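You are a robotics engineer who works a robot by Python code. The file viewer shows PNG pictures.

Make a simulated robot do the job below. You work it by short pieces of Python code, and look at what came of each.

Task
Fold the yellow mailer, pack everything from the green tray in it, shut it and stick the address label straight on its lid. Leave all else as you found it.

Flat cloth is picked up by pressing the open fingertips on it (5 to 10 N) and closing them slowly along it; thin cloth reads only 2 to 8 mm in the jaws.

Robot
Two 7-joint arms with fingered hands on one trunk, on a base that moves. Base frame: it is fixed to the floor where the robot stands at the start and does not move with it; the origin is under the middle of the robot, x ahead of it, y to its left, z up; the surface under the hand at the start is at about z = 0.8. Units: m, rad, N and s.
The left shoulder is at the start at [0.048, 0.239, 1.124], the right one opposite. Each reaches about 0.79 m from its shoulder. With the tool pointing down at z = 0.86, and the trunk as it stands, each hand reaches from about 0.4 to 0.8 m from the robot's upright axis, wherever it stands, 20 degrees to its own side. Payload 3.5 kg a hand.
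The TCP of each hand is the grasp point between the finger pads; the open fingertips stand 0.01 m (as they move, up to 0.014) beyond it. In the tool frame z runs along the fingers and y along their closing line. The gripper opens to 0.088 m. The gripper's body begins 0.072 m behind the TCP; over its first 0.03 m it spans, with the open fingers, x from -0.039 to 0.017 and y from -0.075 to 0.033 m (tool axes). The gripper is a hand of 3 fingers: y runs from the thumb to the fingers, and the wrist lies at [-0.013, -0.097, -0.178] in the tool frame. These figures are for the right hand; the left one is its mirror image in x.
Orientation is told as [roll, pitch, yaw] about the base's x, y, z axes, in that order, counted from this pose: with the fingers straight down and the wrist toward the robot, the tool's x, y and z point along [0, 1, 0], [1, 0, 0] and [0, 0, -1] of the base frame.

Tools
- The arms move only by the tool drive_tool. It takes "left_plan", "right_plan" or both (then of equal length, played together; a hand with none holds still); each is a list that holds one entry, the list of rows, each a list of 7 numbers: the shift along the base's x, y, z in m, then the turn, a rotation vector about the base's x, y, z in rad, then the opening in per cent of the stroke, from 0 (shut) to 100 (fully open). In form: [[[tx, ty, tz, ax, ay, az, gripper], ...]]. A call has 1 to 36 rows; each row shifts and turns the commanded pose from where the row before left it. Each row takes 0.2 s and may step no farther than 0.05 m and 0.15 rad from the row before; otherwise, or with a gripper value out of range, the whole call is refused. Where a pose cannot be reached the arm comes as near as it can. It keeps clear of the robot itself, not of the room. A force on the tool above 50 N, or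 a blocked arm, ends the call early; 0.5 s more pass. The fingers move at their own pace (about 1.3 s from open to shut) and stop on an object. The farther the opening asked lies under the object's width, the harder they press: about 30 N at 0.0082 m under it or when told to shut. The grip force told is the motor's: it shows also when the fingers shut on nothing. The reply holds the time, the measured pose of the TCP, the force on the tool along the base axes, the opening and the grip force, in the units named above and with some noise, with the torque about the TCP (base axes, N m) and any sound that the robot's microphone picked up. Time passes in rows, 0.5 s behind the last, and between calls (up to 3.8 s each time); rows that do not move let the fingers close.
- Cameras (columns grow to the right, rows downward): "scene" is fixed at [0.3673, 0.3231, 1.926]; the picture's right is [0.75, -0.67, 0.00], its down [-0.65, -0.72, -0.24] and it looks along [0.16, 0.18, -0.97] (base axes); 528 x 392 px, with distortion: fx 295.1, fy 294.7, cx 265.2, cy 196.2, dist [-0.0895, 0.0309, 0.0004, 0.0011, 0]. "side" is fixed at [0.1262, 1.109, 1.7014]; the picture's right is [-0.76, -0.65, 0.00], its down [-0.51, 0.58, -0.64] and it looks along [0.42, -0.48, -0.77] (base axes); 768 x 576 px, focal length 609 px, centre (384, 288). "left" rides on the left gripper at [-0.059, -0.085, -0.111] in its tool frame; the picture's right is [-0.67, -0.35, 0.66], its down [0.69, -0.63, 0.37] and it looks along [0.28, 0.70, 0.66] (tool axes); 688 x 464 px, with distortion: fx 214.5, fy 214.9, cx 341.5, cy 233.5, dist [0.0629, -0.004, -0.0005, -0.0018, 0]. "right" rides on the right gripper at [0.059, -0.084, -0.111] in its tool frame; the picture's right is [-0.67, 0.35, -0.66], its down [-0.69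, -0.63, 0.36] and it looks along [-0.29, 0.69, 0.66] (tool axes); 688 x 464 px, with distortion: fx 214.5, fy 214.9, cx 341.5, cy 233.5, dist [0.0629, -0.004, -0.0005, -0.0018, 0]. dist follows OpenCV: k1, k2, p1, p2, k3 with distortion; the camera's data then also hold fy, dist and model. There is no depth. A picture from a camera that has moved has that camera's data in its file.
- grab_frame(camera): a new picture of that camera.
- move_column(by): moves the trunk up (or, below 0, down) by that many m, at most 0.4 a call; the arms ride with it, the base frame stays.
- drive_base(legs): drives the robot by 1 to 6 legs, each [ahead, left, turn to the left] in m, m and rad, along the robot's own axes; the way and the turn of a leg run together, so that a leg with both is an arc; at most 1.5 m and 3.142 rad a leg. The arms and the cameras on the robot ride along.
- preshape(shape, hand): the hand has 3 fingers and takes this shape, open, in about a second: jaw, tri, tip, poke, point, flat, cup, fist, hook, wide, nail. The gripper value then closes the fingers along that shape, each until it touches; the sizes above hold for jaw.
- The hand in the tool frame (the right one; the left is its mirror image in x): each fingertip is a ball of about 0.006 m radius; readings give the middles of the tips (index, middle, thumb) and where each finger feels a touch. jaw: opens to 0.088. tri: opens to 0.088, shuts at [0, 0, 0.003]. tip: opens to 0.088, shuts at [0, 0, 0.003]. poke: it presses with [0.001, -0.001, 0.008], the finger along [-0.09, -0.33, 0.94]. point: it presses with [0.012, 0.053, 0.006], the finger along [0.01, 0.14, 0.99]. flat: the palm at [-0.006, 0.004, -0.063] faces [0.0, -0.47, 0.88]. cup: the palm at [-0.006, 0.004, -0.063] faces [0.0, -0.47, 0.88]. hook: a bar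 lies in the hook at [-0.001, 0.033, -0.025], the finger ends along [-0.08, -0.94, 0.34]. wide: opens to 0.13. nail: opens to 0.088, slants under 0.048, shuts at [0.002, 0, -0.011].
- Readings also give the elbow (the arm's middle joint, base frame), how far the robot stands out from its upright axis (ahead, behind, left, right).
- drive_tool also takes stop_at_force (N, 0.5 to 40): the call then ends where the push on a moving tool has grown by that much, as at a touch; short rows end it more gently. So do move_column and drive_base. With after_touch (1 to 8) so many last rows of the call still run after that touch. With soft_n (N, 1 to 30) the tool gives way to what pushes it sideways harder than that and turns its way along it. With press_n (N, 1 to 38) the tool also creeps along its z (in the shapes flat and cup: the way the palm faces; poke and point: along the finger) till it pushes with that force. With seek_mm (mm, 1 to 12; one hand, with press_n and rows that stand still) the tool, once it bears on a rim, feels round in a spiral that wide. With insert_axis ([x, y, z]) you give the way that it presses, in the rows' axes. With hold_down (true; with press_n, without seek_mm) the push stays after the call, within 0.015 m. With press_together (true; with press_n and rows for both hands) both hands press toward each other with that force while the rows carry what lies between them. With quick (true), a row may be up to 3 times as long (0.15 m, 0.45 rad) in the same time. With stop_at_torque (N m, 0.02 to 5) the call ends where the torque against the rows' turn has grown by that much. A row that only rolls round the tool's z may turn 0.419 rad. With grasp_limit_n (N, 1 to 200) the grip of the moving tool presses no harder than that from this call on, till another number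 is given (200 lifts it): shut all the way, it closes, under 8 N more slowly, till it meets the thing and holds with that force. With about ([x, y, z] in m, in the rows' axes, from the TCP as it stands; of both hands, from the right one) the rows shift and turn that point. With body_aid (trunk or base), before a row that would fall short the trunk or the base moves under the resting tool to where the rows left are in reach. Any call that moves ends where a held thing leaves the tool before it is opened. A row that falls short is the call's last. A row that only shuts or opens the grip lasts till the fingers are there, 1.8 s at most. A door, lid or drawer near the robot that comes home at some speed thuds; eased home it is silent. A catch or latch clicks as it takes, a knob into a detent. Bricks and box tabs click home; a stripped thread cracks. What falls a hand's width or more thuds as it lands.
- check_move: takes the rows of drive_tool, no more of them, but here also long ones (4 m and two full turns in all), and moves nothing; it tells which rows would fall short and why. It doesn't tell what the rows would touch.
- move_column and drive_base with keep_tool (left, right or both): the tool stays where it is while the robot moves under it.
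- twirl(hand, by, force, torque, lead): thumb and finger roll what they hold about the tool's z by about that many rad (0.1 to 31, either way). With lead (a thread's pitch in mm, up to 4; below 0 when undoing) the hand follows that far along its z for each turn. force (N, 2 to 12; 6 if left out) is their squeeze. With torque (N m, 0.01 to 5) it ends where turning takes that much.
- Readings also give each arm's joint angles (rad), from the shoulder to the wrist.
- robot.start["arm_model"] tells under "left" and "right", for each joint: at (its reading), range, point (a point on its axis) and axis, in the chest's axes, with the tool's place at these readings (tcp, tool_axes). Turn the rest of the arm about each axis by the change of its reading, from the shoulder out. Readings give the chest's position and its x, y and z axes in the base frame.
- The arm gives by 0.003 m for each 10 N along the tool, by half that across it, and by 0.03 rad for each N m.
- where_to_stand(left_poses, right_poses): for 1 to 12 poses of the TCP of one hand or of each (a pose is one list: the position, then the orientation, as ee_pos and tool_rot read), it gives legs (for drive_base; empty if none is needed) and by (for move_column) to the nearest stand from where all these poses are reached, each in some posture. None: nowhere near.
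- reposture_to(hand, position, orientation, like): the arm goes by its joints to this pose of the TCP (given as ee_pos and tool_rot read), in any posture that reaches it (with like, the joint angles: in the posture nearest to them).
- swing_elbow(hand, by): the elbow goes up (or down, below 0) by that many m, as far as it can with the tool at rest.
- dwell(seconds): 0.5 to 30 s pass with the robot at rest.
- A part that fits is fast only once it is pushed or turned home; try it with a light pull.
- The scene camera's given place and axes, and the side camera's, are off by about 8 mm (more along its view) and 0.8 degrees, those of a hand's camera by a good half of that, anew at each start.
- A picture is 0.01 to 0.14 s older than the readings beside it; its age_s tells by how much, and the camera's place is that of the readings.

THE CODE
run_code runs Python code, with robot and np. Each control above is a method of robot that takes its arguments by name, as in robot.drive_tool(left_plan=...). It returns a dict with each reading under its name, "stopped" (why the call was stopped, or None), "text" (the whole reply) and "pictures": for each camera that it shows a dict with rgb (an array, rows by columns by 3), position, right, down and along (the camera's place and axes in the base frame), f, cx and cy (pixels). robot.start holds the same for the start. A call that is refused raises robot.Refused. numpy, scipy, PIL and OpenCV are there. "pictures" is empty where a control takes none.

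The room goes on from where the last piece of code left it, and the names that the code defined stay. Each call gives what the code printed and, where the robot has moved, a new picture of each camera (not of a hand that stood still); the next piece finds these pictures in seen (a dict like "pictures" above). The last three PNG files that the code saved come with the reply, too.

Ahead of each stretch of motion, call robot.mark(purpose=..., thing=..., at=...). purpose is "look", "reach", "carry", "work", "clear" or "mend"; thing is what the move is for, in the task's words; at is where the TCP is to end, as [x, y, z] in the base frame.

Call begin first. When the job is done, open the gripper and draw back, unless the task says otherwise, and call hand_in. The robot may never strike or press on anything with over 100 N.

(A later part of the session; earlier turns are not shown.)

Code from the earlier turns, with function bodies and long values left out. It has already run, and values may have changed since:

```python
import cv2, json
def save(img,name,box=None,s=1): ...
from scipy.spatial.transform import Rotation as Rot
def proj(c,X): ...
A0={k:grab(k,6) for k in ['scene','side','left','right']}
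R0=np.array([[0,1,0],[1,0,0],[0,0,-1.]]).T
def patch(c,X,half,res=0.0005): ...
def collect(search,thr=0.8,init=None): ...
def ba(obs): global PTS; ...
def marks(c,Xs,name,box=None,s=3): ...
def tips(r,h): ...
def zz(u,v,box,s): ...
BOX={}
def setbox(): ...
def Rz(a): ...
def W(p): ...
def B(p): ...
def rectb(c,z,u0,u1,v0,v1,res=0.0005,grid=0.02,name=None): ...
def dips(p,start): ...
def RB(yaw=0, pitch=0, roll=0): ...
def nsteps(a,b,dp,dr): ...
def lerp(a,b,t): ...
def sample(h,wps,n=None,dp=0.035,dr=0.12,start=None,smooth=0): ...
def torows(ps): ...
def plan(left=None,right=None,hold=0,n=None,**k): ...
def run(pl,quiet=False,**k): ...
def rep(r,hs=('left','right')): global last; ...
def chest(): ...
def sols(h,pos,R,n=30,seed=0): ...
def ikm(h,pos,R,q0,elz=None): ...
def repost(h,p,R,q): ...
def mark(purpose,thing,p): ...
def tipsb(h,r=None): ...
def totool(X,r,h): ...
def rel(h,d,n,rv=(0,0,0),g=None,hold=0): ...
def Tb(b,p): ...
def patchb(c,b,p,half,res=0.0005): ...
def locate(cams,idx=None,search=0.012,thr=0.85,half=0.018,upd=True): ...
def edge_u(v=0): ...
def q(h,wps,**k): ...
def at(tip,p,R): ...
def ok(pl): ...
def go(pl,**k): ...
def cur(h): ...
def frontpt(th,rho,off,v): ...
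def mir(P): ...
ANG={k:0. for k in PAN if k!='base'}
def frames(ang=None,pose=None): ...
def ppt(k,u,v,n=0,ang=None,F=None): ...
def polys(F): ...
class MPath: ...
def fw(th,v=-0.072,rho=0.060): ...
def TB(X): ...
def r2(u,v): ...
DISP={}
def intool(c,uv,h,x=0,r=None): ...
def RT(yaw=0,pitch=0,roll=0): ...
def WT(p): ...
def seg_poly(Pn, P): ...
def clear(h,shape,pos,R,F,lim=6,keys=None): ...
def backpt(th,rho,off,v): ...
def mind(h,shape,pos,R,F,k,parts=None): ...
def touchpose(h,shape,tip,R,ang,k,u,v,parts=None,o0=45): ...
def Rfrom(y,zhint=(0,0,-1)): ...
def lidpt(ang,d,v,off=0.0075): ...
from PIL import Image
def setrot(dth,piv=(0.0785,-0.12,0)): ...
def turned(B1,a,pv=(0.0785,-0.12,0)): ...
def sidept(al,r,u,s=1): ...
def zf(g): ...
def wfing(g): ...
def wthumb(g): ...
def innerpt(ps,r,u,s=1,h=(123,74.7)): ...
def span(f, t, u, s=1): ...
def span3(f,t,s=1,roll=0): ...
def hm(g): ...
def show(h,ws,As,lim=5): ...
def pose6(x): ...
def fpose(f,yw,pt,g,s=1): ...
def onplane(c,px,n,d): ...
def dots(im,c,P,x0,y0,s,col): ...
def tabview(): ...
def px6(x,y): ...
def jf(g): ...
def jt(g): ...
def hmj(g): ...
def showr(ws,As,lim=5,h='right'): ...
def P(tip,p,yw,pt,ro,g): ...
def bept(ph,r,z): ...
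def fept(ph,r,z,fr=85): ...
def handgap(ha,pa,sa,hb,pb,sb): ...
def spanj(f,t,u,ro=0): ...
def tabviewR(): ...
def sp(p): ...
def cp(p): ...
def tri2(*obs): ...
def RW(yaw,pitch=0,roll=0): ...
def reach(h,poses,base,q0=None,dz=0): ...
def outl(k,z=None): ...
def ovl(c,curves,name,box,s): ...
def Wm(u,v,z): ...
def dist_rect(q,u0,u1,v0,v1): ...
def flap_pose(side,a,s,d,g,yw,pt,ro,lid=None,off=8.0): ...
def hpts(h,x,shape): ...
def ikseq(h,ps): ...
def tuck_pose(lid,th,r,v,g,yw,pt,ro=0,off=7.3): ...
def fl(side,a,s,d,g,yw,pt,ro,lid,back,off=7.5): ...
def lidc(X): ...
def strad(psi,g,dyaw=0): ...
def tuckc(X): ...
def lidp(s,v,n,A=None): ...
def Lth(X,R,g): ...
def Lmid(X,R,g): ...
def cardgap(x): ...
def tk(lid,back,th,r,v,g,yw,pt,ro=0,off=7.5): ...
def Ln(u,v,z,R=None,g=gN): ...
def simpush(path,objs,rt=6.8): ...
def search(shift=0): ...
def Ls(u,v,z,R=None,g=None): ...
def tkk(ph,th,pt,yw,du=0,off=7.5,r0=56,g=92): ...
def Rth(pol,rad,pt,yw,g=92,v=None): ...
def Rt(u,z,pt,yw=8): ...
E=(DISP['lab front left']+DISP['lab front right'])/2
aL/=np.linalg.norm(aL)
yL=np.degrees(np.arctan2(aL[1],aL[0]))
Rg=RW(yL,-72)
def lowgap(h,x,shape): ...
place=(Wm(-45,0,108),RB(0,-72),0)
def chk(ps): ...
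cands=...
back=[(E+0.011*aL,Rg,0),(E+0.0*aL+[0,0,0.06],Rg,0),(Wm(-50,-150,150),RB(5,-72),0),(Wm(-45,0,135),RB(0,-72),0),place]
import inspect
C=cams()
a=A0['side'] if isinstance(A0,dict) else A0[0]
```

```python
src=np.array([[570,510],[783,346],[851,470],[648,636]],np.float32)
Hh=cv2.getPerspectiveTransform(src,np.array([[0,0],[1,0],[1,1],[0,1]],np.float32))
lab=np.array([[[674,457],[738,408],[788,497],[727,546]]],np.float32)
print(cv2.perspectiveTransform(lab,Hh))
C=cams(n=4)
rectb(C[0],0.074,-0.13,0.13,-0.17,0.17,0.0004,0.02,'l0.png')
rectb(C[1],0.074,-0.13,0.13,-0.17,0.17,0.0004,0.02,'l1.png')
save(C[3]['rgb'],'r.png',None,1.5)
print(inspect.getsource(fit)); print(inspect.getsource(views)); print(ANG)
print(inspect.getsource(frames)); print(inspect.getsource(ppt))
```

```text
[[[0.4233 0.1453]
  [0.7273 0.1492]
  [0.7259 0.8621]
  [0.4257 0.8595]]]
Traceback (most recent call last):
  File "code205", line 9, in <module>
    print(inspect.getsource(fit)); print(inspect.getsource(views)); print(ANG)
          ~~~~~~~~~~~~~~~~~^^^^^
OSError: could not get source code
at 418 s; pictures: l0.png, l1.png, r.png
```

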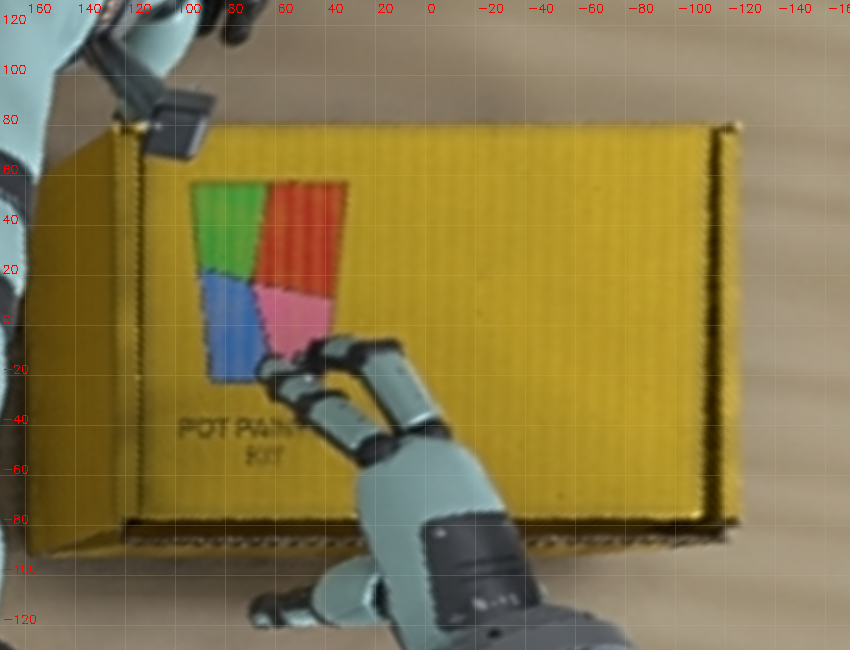

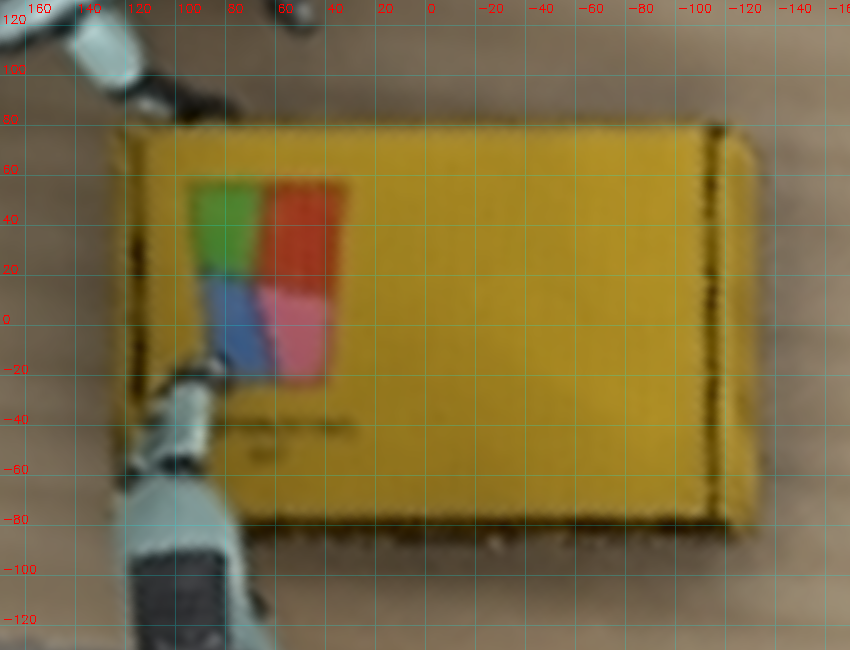

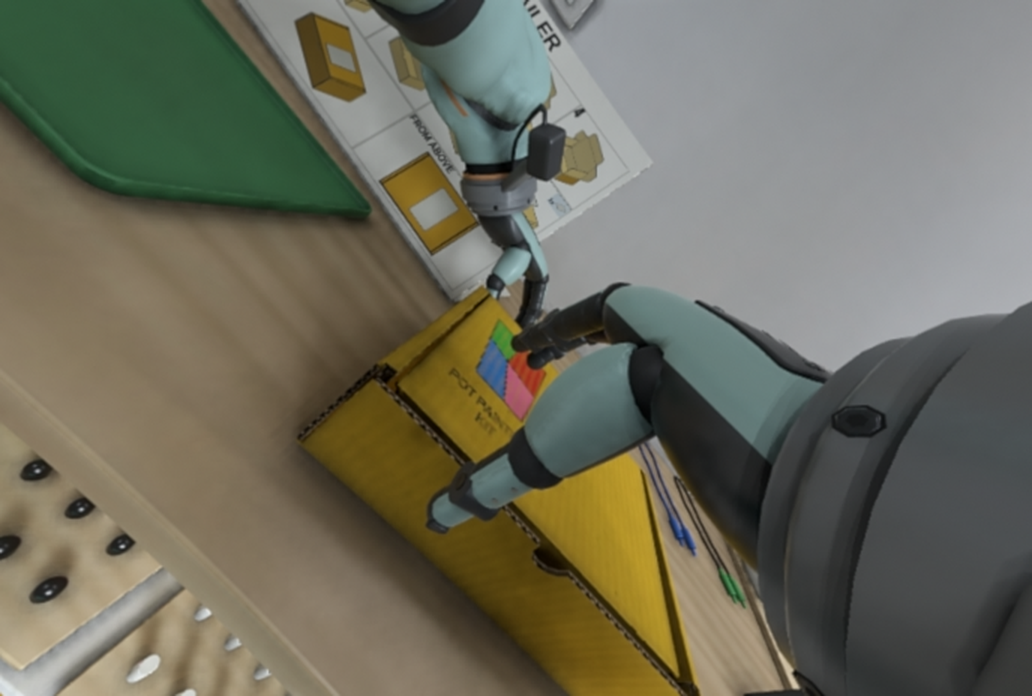

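```python
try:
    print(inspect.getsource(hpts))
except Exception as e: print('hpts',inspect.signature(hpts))
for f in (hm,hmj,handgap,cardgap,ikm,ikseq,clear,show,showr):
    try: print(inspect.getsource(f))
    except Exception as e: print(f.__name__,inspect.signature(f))
ps=sample('right',cands['shift first'],dp=0.04,dr=0.13,smooth=1)
print(len(ps),chk(ps))
def dispgap(h,x,shape):
    o=DISP['top front left']; nL=np.array([-aL[1],aL[0],0]); best=(999,'')
    for k,X,r in hpts(h,x,shape):
        a=(X-o)@aL; b=(X-o)@nL; z=X[:,2]
        d=np.sqrt(np.maximum(np.maximum(-a,a-0.11),0)**2+np.maximum(np.maximum(b,-0.118-b),0)**2+np.maximum(z-0.875,0)**2).min()*1000-r
        if d<best[0]: best=(round(d),k)
    return best
for x in ps[1:]: print(np.round(x[0],3),round(x[2]),lowgap('right',x,'jaw'),dispgap('right',x,'jaw'))
```

```text
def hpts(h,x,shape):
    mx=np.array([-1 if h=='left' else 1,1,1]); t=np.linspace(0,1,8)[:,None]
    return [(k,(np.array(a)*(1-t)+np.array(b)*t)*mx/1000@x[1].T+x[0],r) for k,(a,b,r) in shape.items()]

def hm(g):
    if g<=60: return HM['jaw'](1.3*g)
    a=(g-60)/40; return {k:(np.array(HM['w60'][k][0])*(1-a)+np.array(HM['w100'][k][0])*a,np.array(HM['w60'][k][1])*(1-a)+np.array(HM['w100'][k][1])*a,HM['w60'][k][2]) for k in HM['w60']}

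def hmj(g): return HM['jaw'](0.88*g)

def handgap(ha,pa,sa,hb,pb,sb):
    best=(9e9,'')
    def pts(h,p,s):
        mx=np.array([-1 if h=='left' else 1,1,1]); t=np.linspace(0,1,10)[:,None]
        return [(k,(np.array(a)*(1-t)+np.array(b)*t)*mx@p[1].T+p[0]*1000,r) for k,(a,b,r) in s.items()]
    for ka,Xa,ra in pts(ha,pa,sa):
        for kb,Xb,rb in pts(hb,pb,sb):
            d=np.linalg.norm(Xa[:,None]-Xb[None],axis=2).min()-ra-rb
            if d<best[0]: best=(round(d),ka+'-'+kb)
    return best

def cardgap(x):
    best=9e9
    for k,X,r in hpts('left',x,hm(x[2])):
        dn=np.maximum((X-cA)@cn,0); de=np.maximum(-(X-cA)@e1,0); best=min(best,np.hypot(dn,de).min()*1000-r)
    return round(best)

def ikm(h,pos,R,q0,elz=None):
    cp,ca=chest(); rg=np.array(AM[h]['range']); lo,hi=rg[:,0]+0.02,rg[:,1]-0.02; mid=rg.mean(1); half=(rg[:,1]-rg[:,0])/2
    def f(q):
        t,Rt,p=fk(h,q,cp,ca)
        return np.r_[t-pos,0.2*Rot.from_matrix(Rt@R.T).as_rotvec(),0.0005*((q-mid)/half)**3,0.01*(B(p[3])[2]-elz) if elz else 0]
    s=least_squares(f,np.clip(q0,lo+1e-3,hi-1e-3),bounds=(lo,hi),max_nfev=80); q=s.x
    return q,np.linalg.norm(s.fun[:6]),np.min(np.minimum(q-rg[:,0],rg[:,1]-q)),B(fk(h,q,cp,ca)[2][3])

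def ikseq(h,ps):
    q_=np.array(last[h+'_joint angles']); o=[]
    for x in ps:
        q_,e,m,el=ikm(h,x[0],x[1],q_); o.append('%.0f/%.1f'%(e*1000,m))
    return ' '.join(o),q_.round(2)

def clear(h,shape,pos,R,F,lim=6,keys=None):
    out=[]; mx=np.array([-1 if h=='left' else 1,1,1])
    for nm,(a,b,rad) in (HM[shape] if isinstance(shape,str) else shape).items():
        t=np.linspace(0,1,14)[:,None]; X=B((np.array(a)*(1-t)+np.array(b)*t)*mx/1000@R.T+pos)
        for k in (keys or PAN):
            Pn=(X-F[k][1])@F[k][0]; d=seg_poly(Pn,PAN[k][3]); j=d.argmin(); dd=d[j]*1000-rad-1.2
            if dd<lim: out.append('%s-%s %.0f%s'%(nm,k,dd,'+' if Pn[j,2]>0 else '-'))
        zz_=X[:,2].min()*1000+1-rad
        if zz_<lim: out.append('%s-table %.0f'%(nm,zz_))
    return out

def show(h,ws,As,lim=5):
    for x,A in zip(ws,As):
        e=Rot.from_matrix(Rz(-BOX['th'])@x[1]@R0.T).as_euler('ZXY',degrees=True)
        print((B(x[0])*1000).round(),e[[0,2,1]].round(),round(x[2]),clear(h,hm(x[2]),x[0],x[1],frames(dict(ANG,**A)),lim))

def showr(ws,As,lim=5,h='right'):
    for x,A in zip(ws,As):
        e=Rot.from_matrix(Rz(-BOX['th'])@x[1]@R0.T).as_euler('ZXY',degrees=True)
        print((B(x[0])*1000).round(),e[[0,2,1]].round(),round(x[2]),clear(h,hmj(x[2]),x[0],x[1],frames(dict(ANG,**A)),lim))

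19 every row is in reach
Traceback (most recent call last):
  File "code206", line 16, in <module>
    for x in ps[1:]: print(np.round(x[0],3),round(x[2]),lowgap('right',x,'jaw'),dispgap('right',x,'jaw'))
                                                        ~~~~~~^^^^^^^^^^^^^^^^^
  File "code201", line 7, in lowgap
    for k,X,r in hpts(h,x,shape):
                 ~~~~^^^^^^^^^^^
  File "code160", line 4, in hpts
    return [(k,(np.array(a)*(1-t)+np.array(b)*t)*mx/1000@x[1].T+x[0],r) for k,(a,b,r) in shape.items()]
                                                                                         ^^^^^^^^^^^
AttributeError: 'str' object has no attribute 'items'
at 418 s; pictures: scene, side
```

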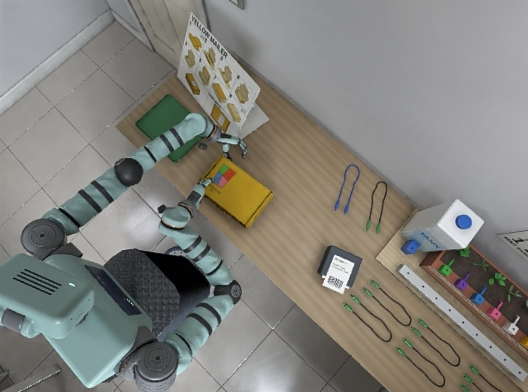

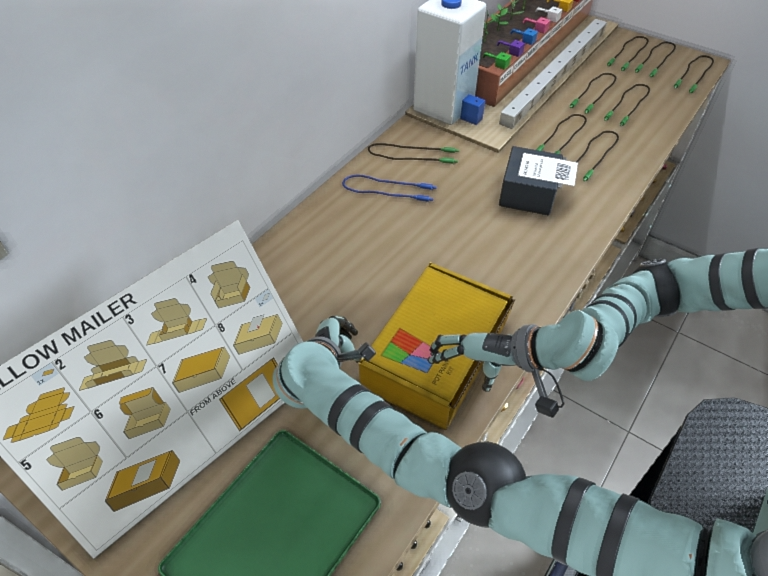

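```python
print(hmj(36))
for x in ps[1:]: print(np.round(x[0],3),round(x[2]),lowgap('right',x,hmj(x[2])),dispgap('right',x,hmj(x[2])),clear('right',hmj(x[2]),x[0],x[1],frames(ANG),15))
print(ikseq('right',ps[1:]))
```

```text
{'idx1': ((10, 24, -68), (7, 31.544, -32), 7.5), 'idx2': ((7, 31.544, -32), (5, 21.84, 3), 6.5), 'mid1': ((-9, 30, -73), (-9, 35.544, -34), 7.5), 'mid2': ((-9, 35.544, -34), (-9, 21.84, 3), 6.5), 'thenar': ((0, -31, -82), (-1, -32.64, -45), 13), 'th': ((-1, -32.64, -45), (0, -21.84, 2), 7.5), 'palm': ((8, 20, -76), (2, -30, -115), 13), 'palm2': ((-9, 25, -78), (-12, -28, -117), 13), 'flange': ((-13, -58, -130), (-13, -97, -178), 42), 'cam': ((60, -86, -114), (62, -91, -131), 18)}
[0.369 0.627 0.914] 82 (91, 'th') (438, 'flange') []
[0.373 0.591 0.923] 75 (100, 'th') (408, 'flange') []
[0.379 0.554 0.927] 71 (104, 'th') (376, 'flange') []
[0.386 0.517 0.928] 68 (105, 'th') (342, 'flange') []
[0.392 0.48  0.929] 66 (106, 'th') (308, 'mid2') []
[0.399 0.443 0.93 ] 63 (108, 'th') (273, 'mid2') []
[0.406 0.405 0.931] 60 (109, 'th') (238, 'mid2') []
[0.412 0.368 0.932] 58 (110, 'th') (203, 'mid2') []
[0.419 0.331 0.933] 55 (111, 'th') (169, 'mid2') []
[0.426 0.294 0.934] 52 (112, 'th') (137, 'mid2') []
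[0.43  0.257 0.933] 49 (111, 'th') (107, 'mid2') []
[0.432 0.219 0.93 ] 47 (107, 'th') (80, 'mid2') []
[0.432 0.181 0.926] 44 (101, 'th') (64, 'mid2') []
[0.432 0.144 0.922] 41 (96, 'th') (66, 'mid2') []
[0.433 0.11  0.916] 38 (90, 'th') (72, 'mid2') []
[0.435 0.091 0.907] 36 (79, 'th') (72, 'idx2') []
[0.439 0.087 0.892] 36 (64, 'flange') (65, 'mid2') []
[0.444 0.089 0.875] 36 (32, 'flange') (56, 'idx2') ['flange-table -3', 'cam-table 12']
('0/0.5 0/0.4 0/0.4 0/0.3 0/0.3 0/0.2 0/0.3 0/0.3 0/0.3 0/0.4 0/0.5 0/0.5 0/0.6 0/0.8 0/0.9 0/1.0 0/1.2 0/1.2', array([ 0.22,  1.23, -0.56,  1.2 ,  0.54,  1.2 ,  0.12]))
at 418 s; pictures: none, as the robot has not moved
```

```python
xg=(E+0.011*aL,Rg,36)
print(lowgap('right',xg,hmj(36)),lowgap('right',(xg[0],Rg,0),hmj(0)),dispgap('right',xg,hmj(36)))
mark('reach','address label',ps[-1][0])
r=go({'right':torows(ps)})
print(r['right_ee_pos'],r['right_joint angles'],r['right_fingertips'])
```

```text
(12, 'flange') (12, 'flange') (16, 'idx2')
t 422.9 stopped None ["right joints allow a turn about the tool's z of: [0.873, -3.84]"]
  right uvz [-105.7 -502.5   75. ] y/p/r [ 12.9 -71.9  -0.1] F [ 0.2 -1.2 -0.9] w 0.0309 g 0.0 
[0.4445, 0.0891, 0.875] [0.113, 1.072, -0.216, 1.22, 0.241, 1.049, 0.332] [[0.0046, 0.0219, 0.0036], [-0.0087, 0.0215, 0.0028], [0.0003, -0.023, 0.0031]]
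at 423 s; pictures: scene, right, side
```

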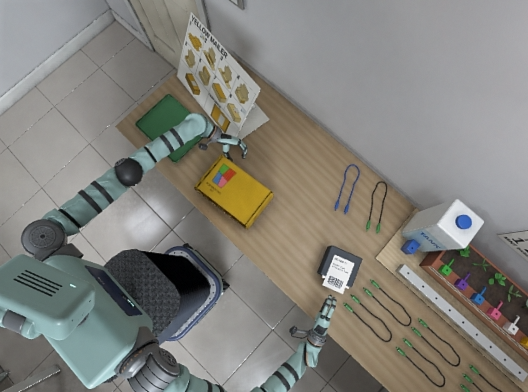

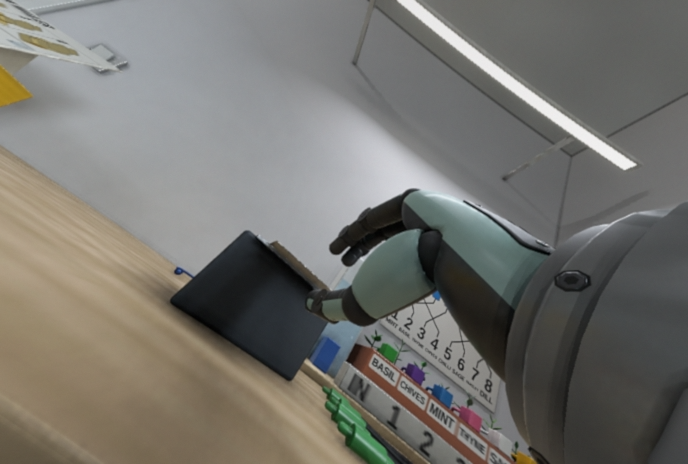

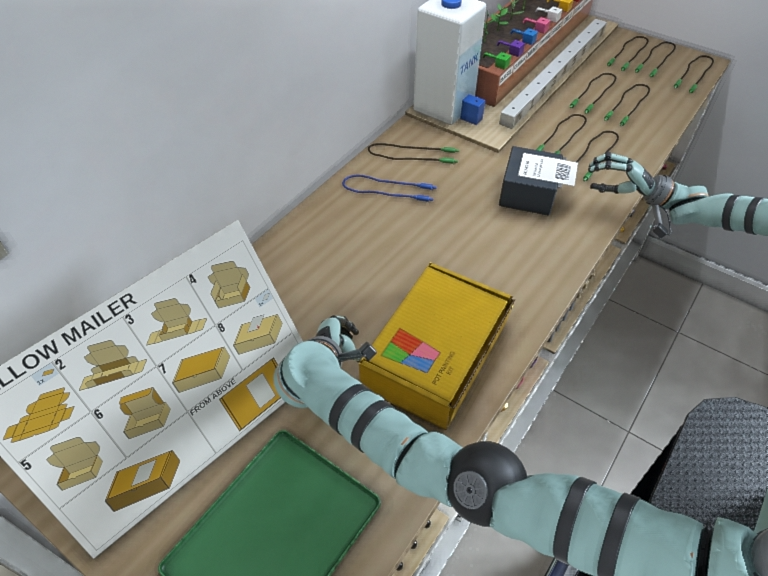

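```python
C=cams(n=4)
Lc=np.array([DISP[k] for k in ['lab back left','lab back right','lab front right','lab front left','lab back left']])
def dens(Pp,n=10): return np.concatenate([np.linspace(a,b,n) for a,b in zip(Pp,Pp[1:])])
def mk(c,name,box,s,curves=(),pts=()):
    im=Image.fromarray(np.asarray(c['rgb']).astype(np.uint8)).crop(box).resize((int((box[2]-box[0])*s),int((box[3]-box[1])*s)),Image.BICUBIC)
    im=np.array(im)
    for cv_ in curves:
        uv=(proj(c,cv_)+0.5-np.array(box[:2]))*s
        cv2.polylines(im,[uv.round().astype(np.int32)],False,(255,0,0),1)
    for p_ in pts:
        uv=(proj(c,np.atleast_2d(p_))+0.5-np.array(box[:2]))*s
        for q in uv: cv2.circle(im,tuple(int(round(z)) for z in q),4,(255,255,0),1)
    Image.fromarray(im).save(name)
T=tips(last,'right')
mk(C[3],'r.png',(230,200,390,340),7,[dens(Lc)],[T])
mk(C[0],'s.png',(500,130,660,230),7,[dens(Lc)],[T])
mk(C[1],'sc.png',(300,235,370,330),10,[dens(Lc)],[T])
```

```text
(c, curves, name, box, s)
at 423 s; pictures: r.png, s.png, sc.png
```

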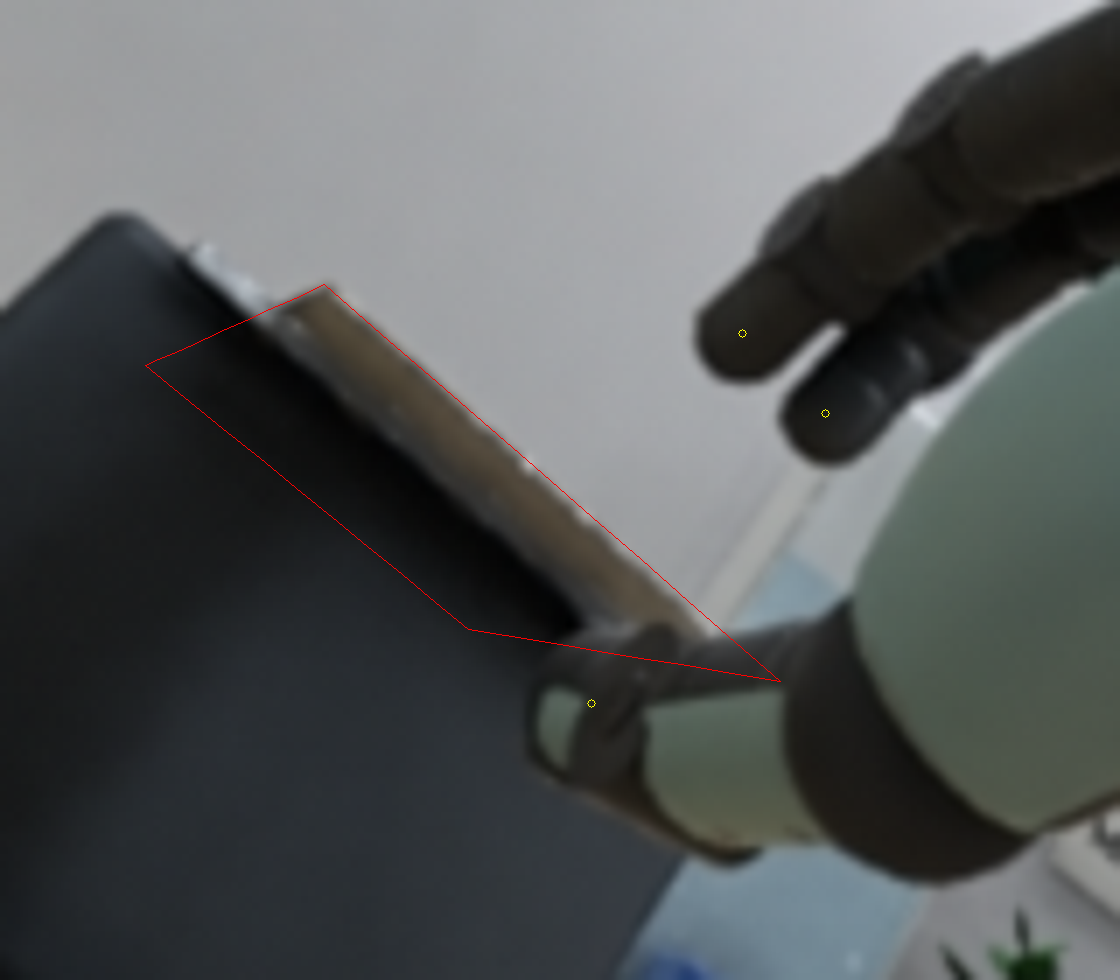

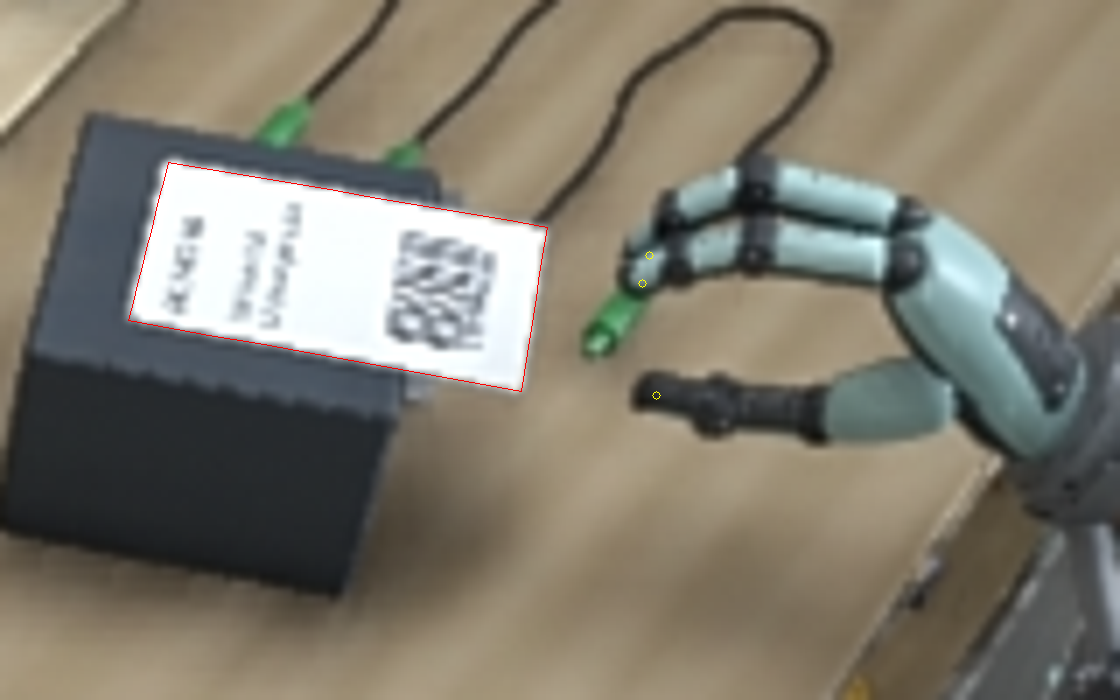

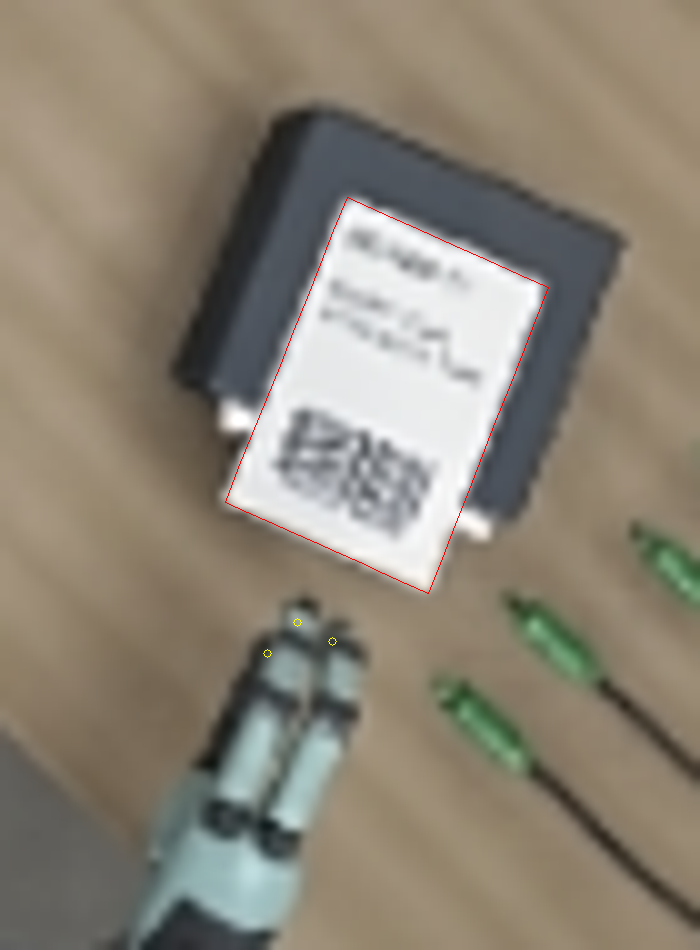

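```python
pg=E+0.012*aL; pg[2]=0.8755
mark('reach','address label',pg)
pl=plan(right=[(pg-0.012*aL,Rg,26),(pg,Rg,20)],dp=0.018)
r=go(pl,stop_at_force=5)
if not r['stopped']:
    r=run({'right':[[0,0,0,0,0,0,0]]},grasp_limit_n=14)
print(r['right_ee_pos'],r['right_fingertips'],r['right_contact_force'])
C=cams(n=3)
T=tips(last,'right')
mk(C[3],'r.png',(200,140,400,340),5,[dens(Lc)],[T])
mk(C[0],'s.png',(490,130,650,230),7,[dens(Lc)],[T])
mk(C[1],'sc.png',(300,235,370,330),10,[dens(Lc)],[T])
```

```text
t 425.3 stopped None ["right joints allow a turn about the tool's z of: [4.189, -3.84]"]
  right uvz [ -57.1 -490.9   76.1] y/p/r [ 12.9 -71.9  -0.1] F [-0.5  0.4  0. ] w 0.0178 g 0.1 
t 426.6 stopped None ["right joints allow a turn about the tool's z of: [4.189, -3.84]"]
  right uvz [ -57.2 -491.2   76.4] y/p/r [ 12.9 -71.9  -0.1] F [-0.9  0.1  1.7] w 0.0001 g 13.8 [('right_touch', [[0.0053, 0.0016, 0.0047], [-0.009, 0.0017, 0.0033], [-0.0003, -0.0002, 0.0001]])]
[0.4899, 0.1094, 0.8764] [[0.0051, 0.0059, 0.0044], [-0.0088, 0.0061, 0.0028], [0.0003, -0.0042, 0.0023]] [-0.9, -0.1, 1.7]
at 427 s; pictures: scene, right, side, r.png, s.png, sc.png
```

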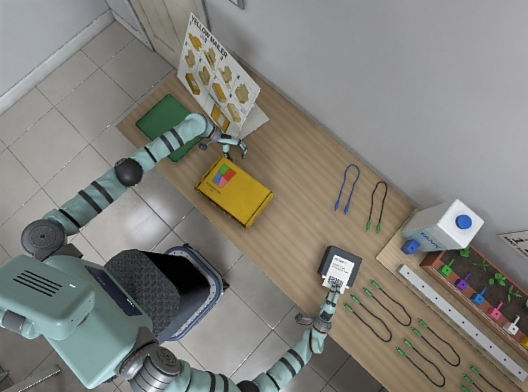

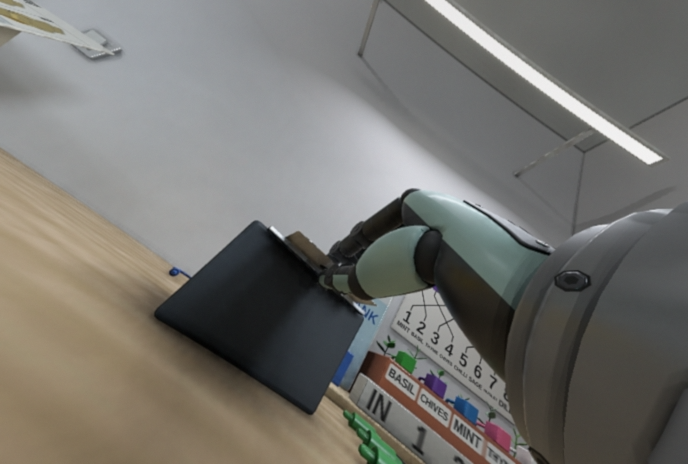

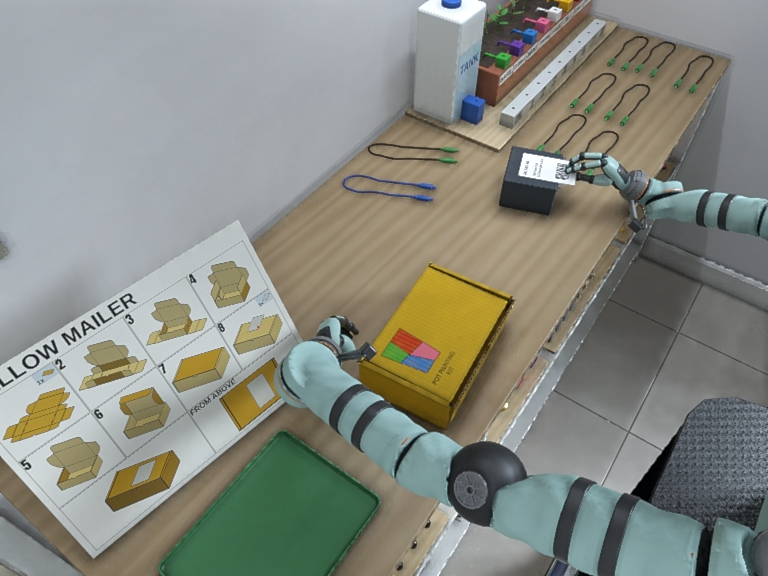

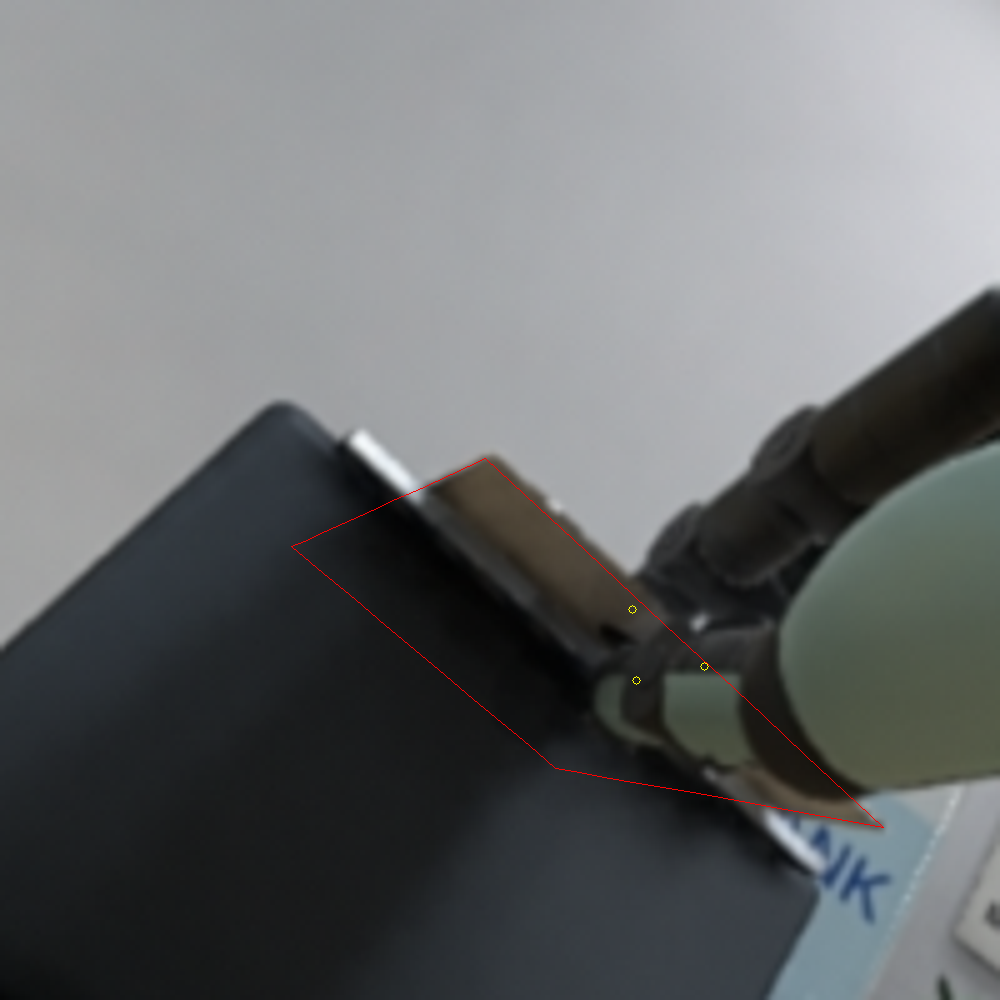

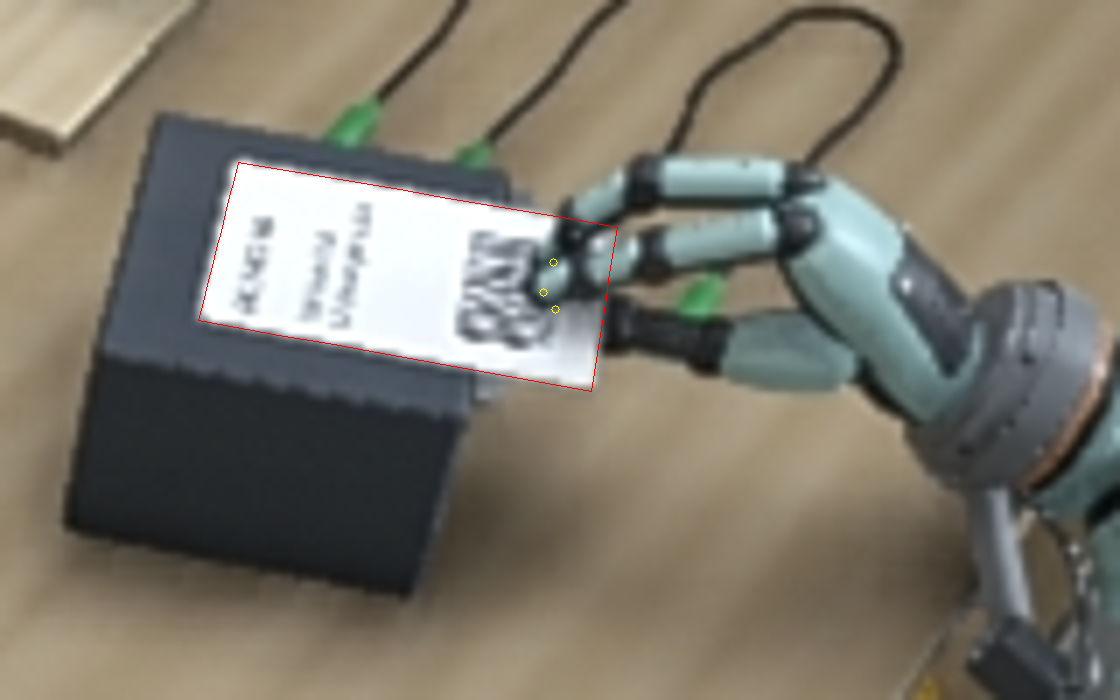

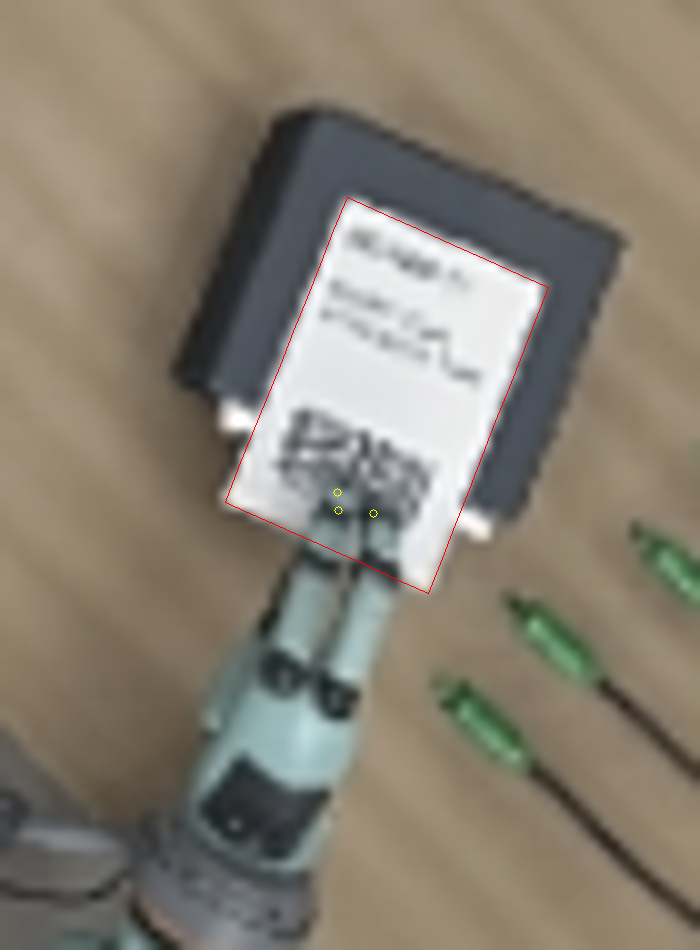

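```python
p0=cur('right')[0]
mark('carry','address label',Wm(-42,-20,108))
pl=plan(right=[(p0+np.array([0,0,0.012])-0.002*aL,Rg,0),(p0+np.array([0,0,0.05])-0.012*aL,Rg,0)],dp=0.012)
r=go(pl,stop_at_force=8)
print(r['right_ee_pos'],r['right_fingertips'],r['right_contact_force'])
C=cams(n=3)
T=tips(last,'right')
mk(C[3],'r.png',(160,140,420,400),4,[],[T])
mk(C[0],'s.png',(490,110,670,230),6,[dens(Lc)],[T])
mk(C[1],'sc.png',(300,235,370,330),10,[dens(Lc)],[T])
```

```text
t 429.1 stopped None ["right joints allow a turn about the tool's z of: [4.189, -4.014]"]
  right uvz [ -68.8 -492.7  125.5] y/p/r [ 12.9 -71.9  -0.1] F [-0.3 -0.   0.6] w 0.0001 g 14.5 [('right_touch', [[0.0049, 0.0012, 0.0034], [-0.0092, 0.001, 0.0016], [-0.0008, 0.0007, 0.0018]])]
[0.4788, 0.1058, 0.9255] [[0.0053, 0.0043, 0.0027], [-0.0092, 0.0056, 0.0031], [-0.0007, -0.003, 0.0019]] [-0.3, -0.1, 0.6]
at 429 s; pictures: scene, right, side, r.png, s.png, sc.png
```

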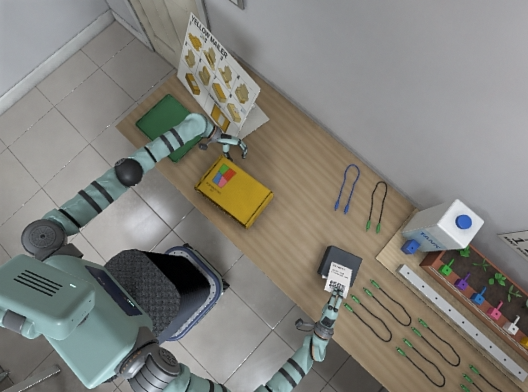

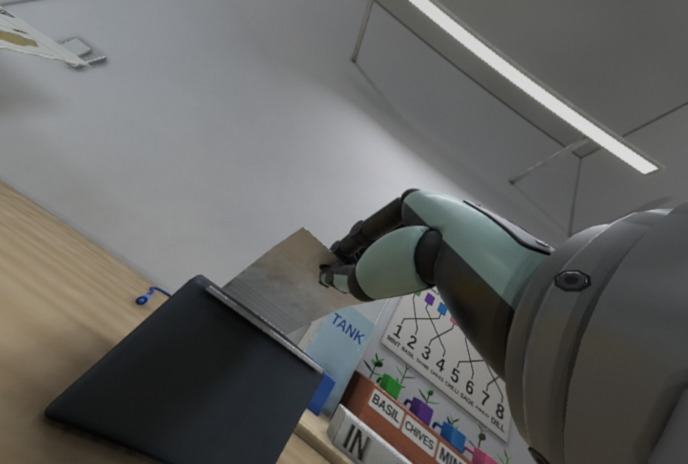

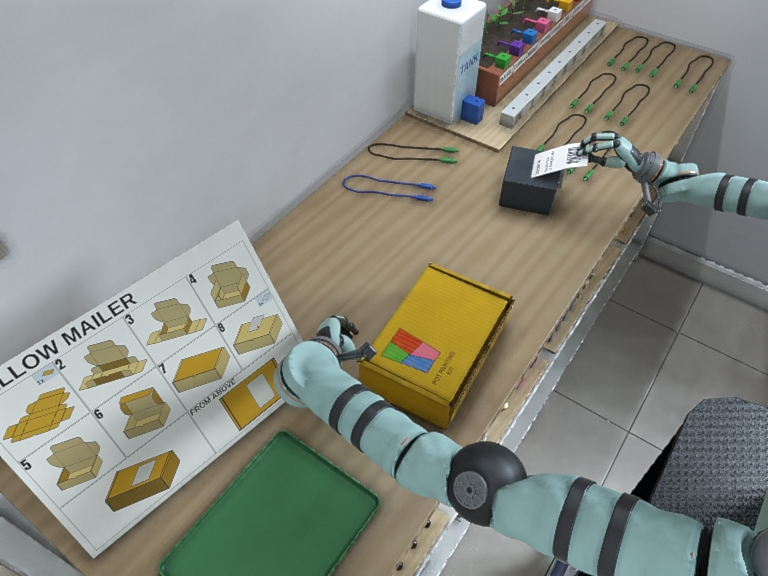

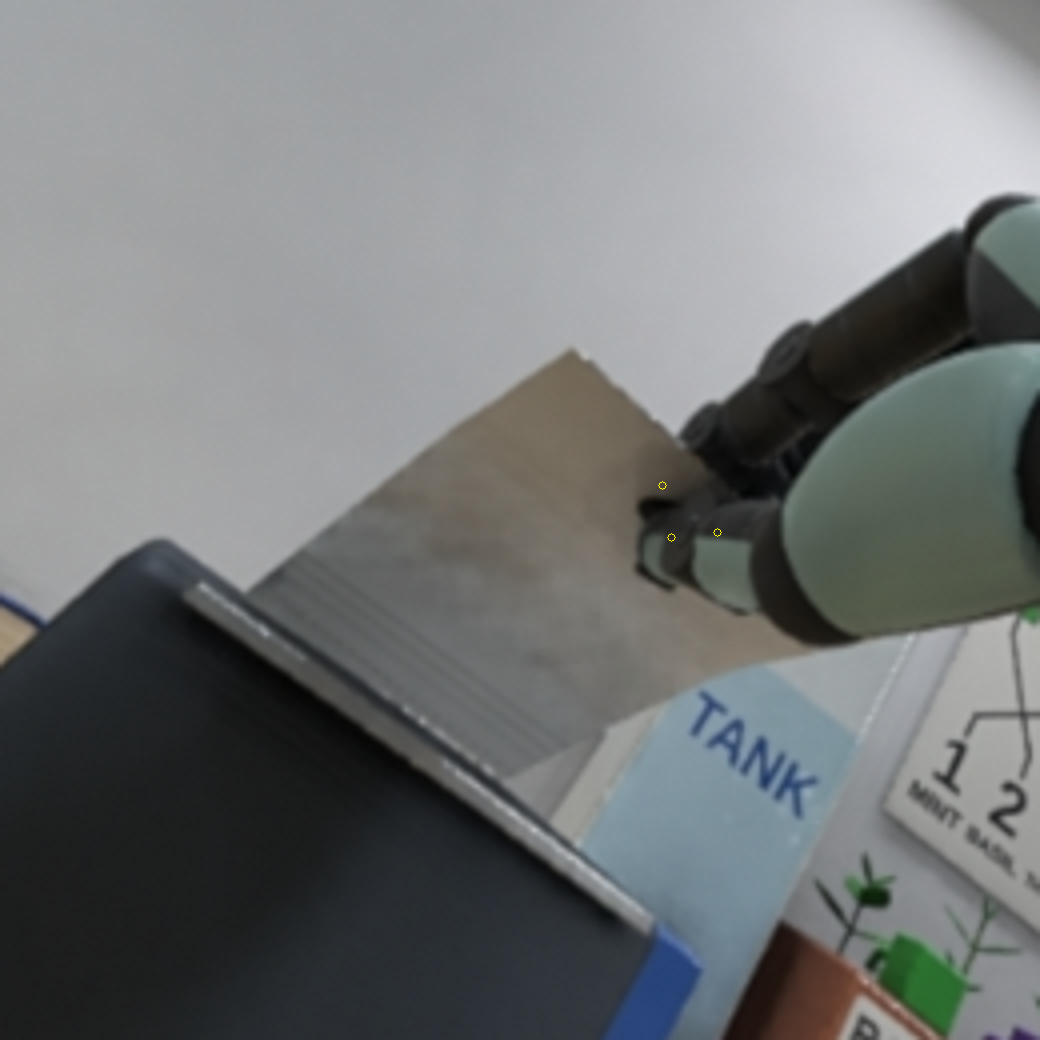

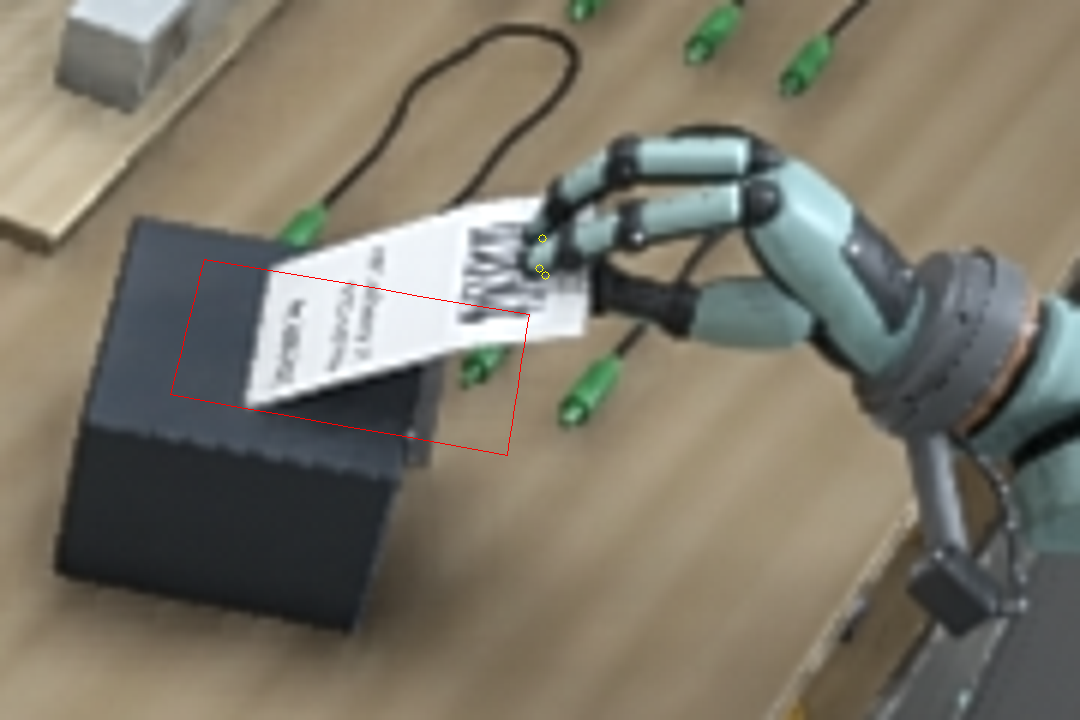

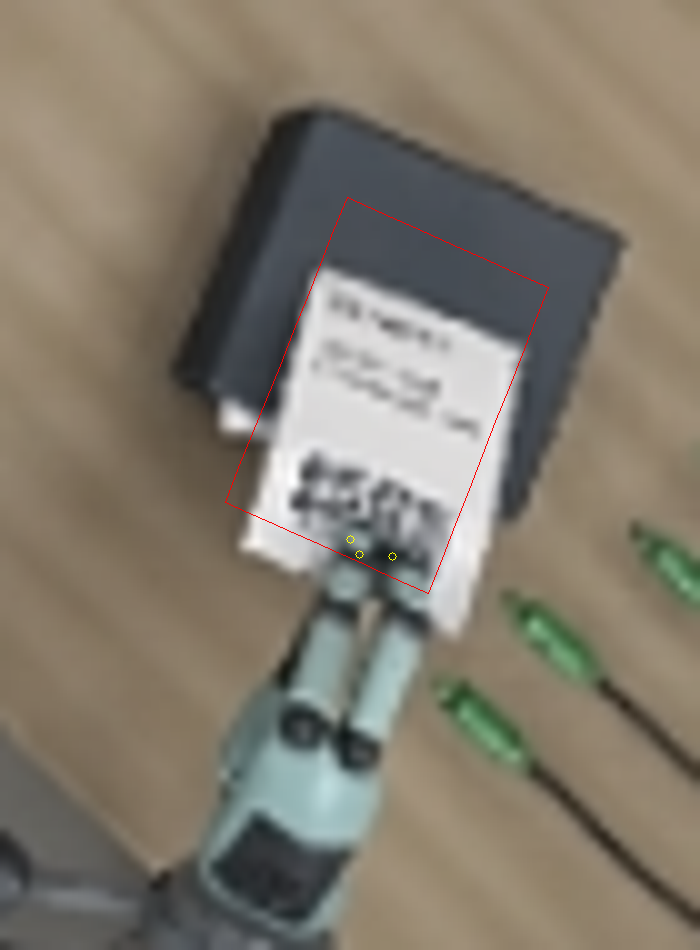

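```python
p0=cur('right')[0]
hov=Wm(-28,-20,168)
wp=[(p0+np.array([0,0,0.045])-0.012*aL,Rg,0),(np.array([0.447,0.30,0.985]),RW(19,-72),0),(Wm(-28,-70,178),RB(1,-72),0),(hov,RB(0,-72),0)]
ps=sample('right',wp,dp=0.03,dr=0.1,smooth=2)
print(len(ps),chk(ps)); print(ikseq('right',ps[1:]))
xl=cur('left'); print(min(handgap('left',xl,hm(xl[2]),'right',x,hmj(0)) for x in ps))
for x in ps[:6]: print(x[0].round(3))
```

```text
19 every row is in reach
('0/1.1 0/1.0 0/0.9 0/0.8 0/0.7 0/0.6 0/0.6 0/0.5 0/0.5 0/0.4 0/0.4 0/0.4 0/0.4 0/0.4 0/0.5 0/0.5 0/0.6 0/0.6', array([ 0.62,  0.29, -0.81,  1.87, -0.9 , -1.11,  1.68]))
(151, 'cam-idx2')
[0.479 0.106 0.926]
[0.473 0.109 0.949]
[0.468 0.121 0.965]
[0.464 0.143 0.973]
[0.461 0.171 0.976]
[0.457 0.2   0.978]
at 429 s; pictures: scene, side
```

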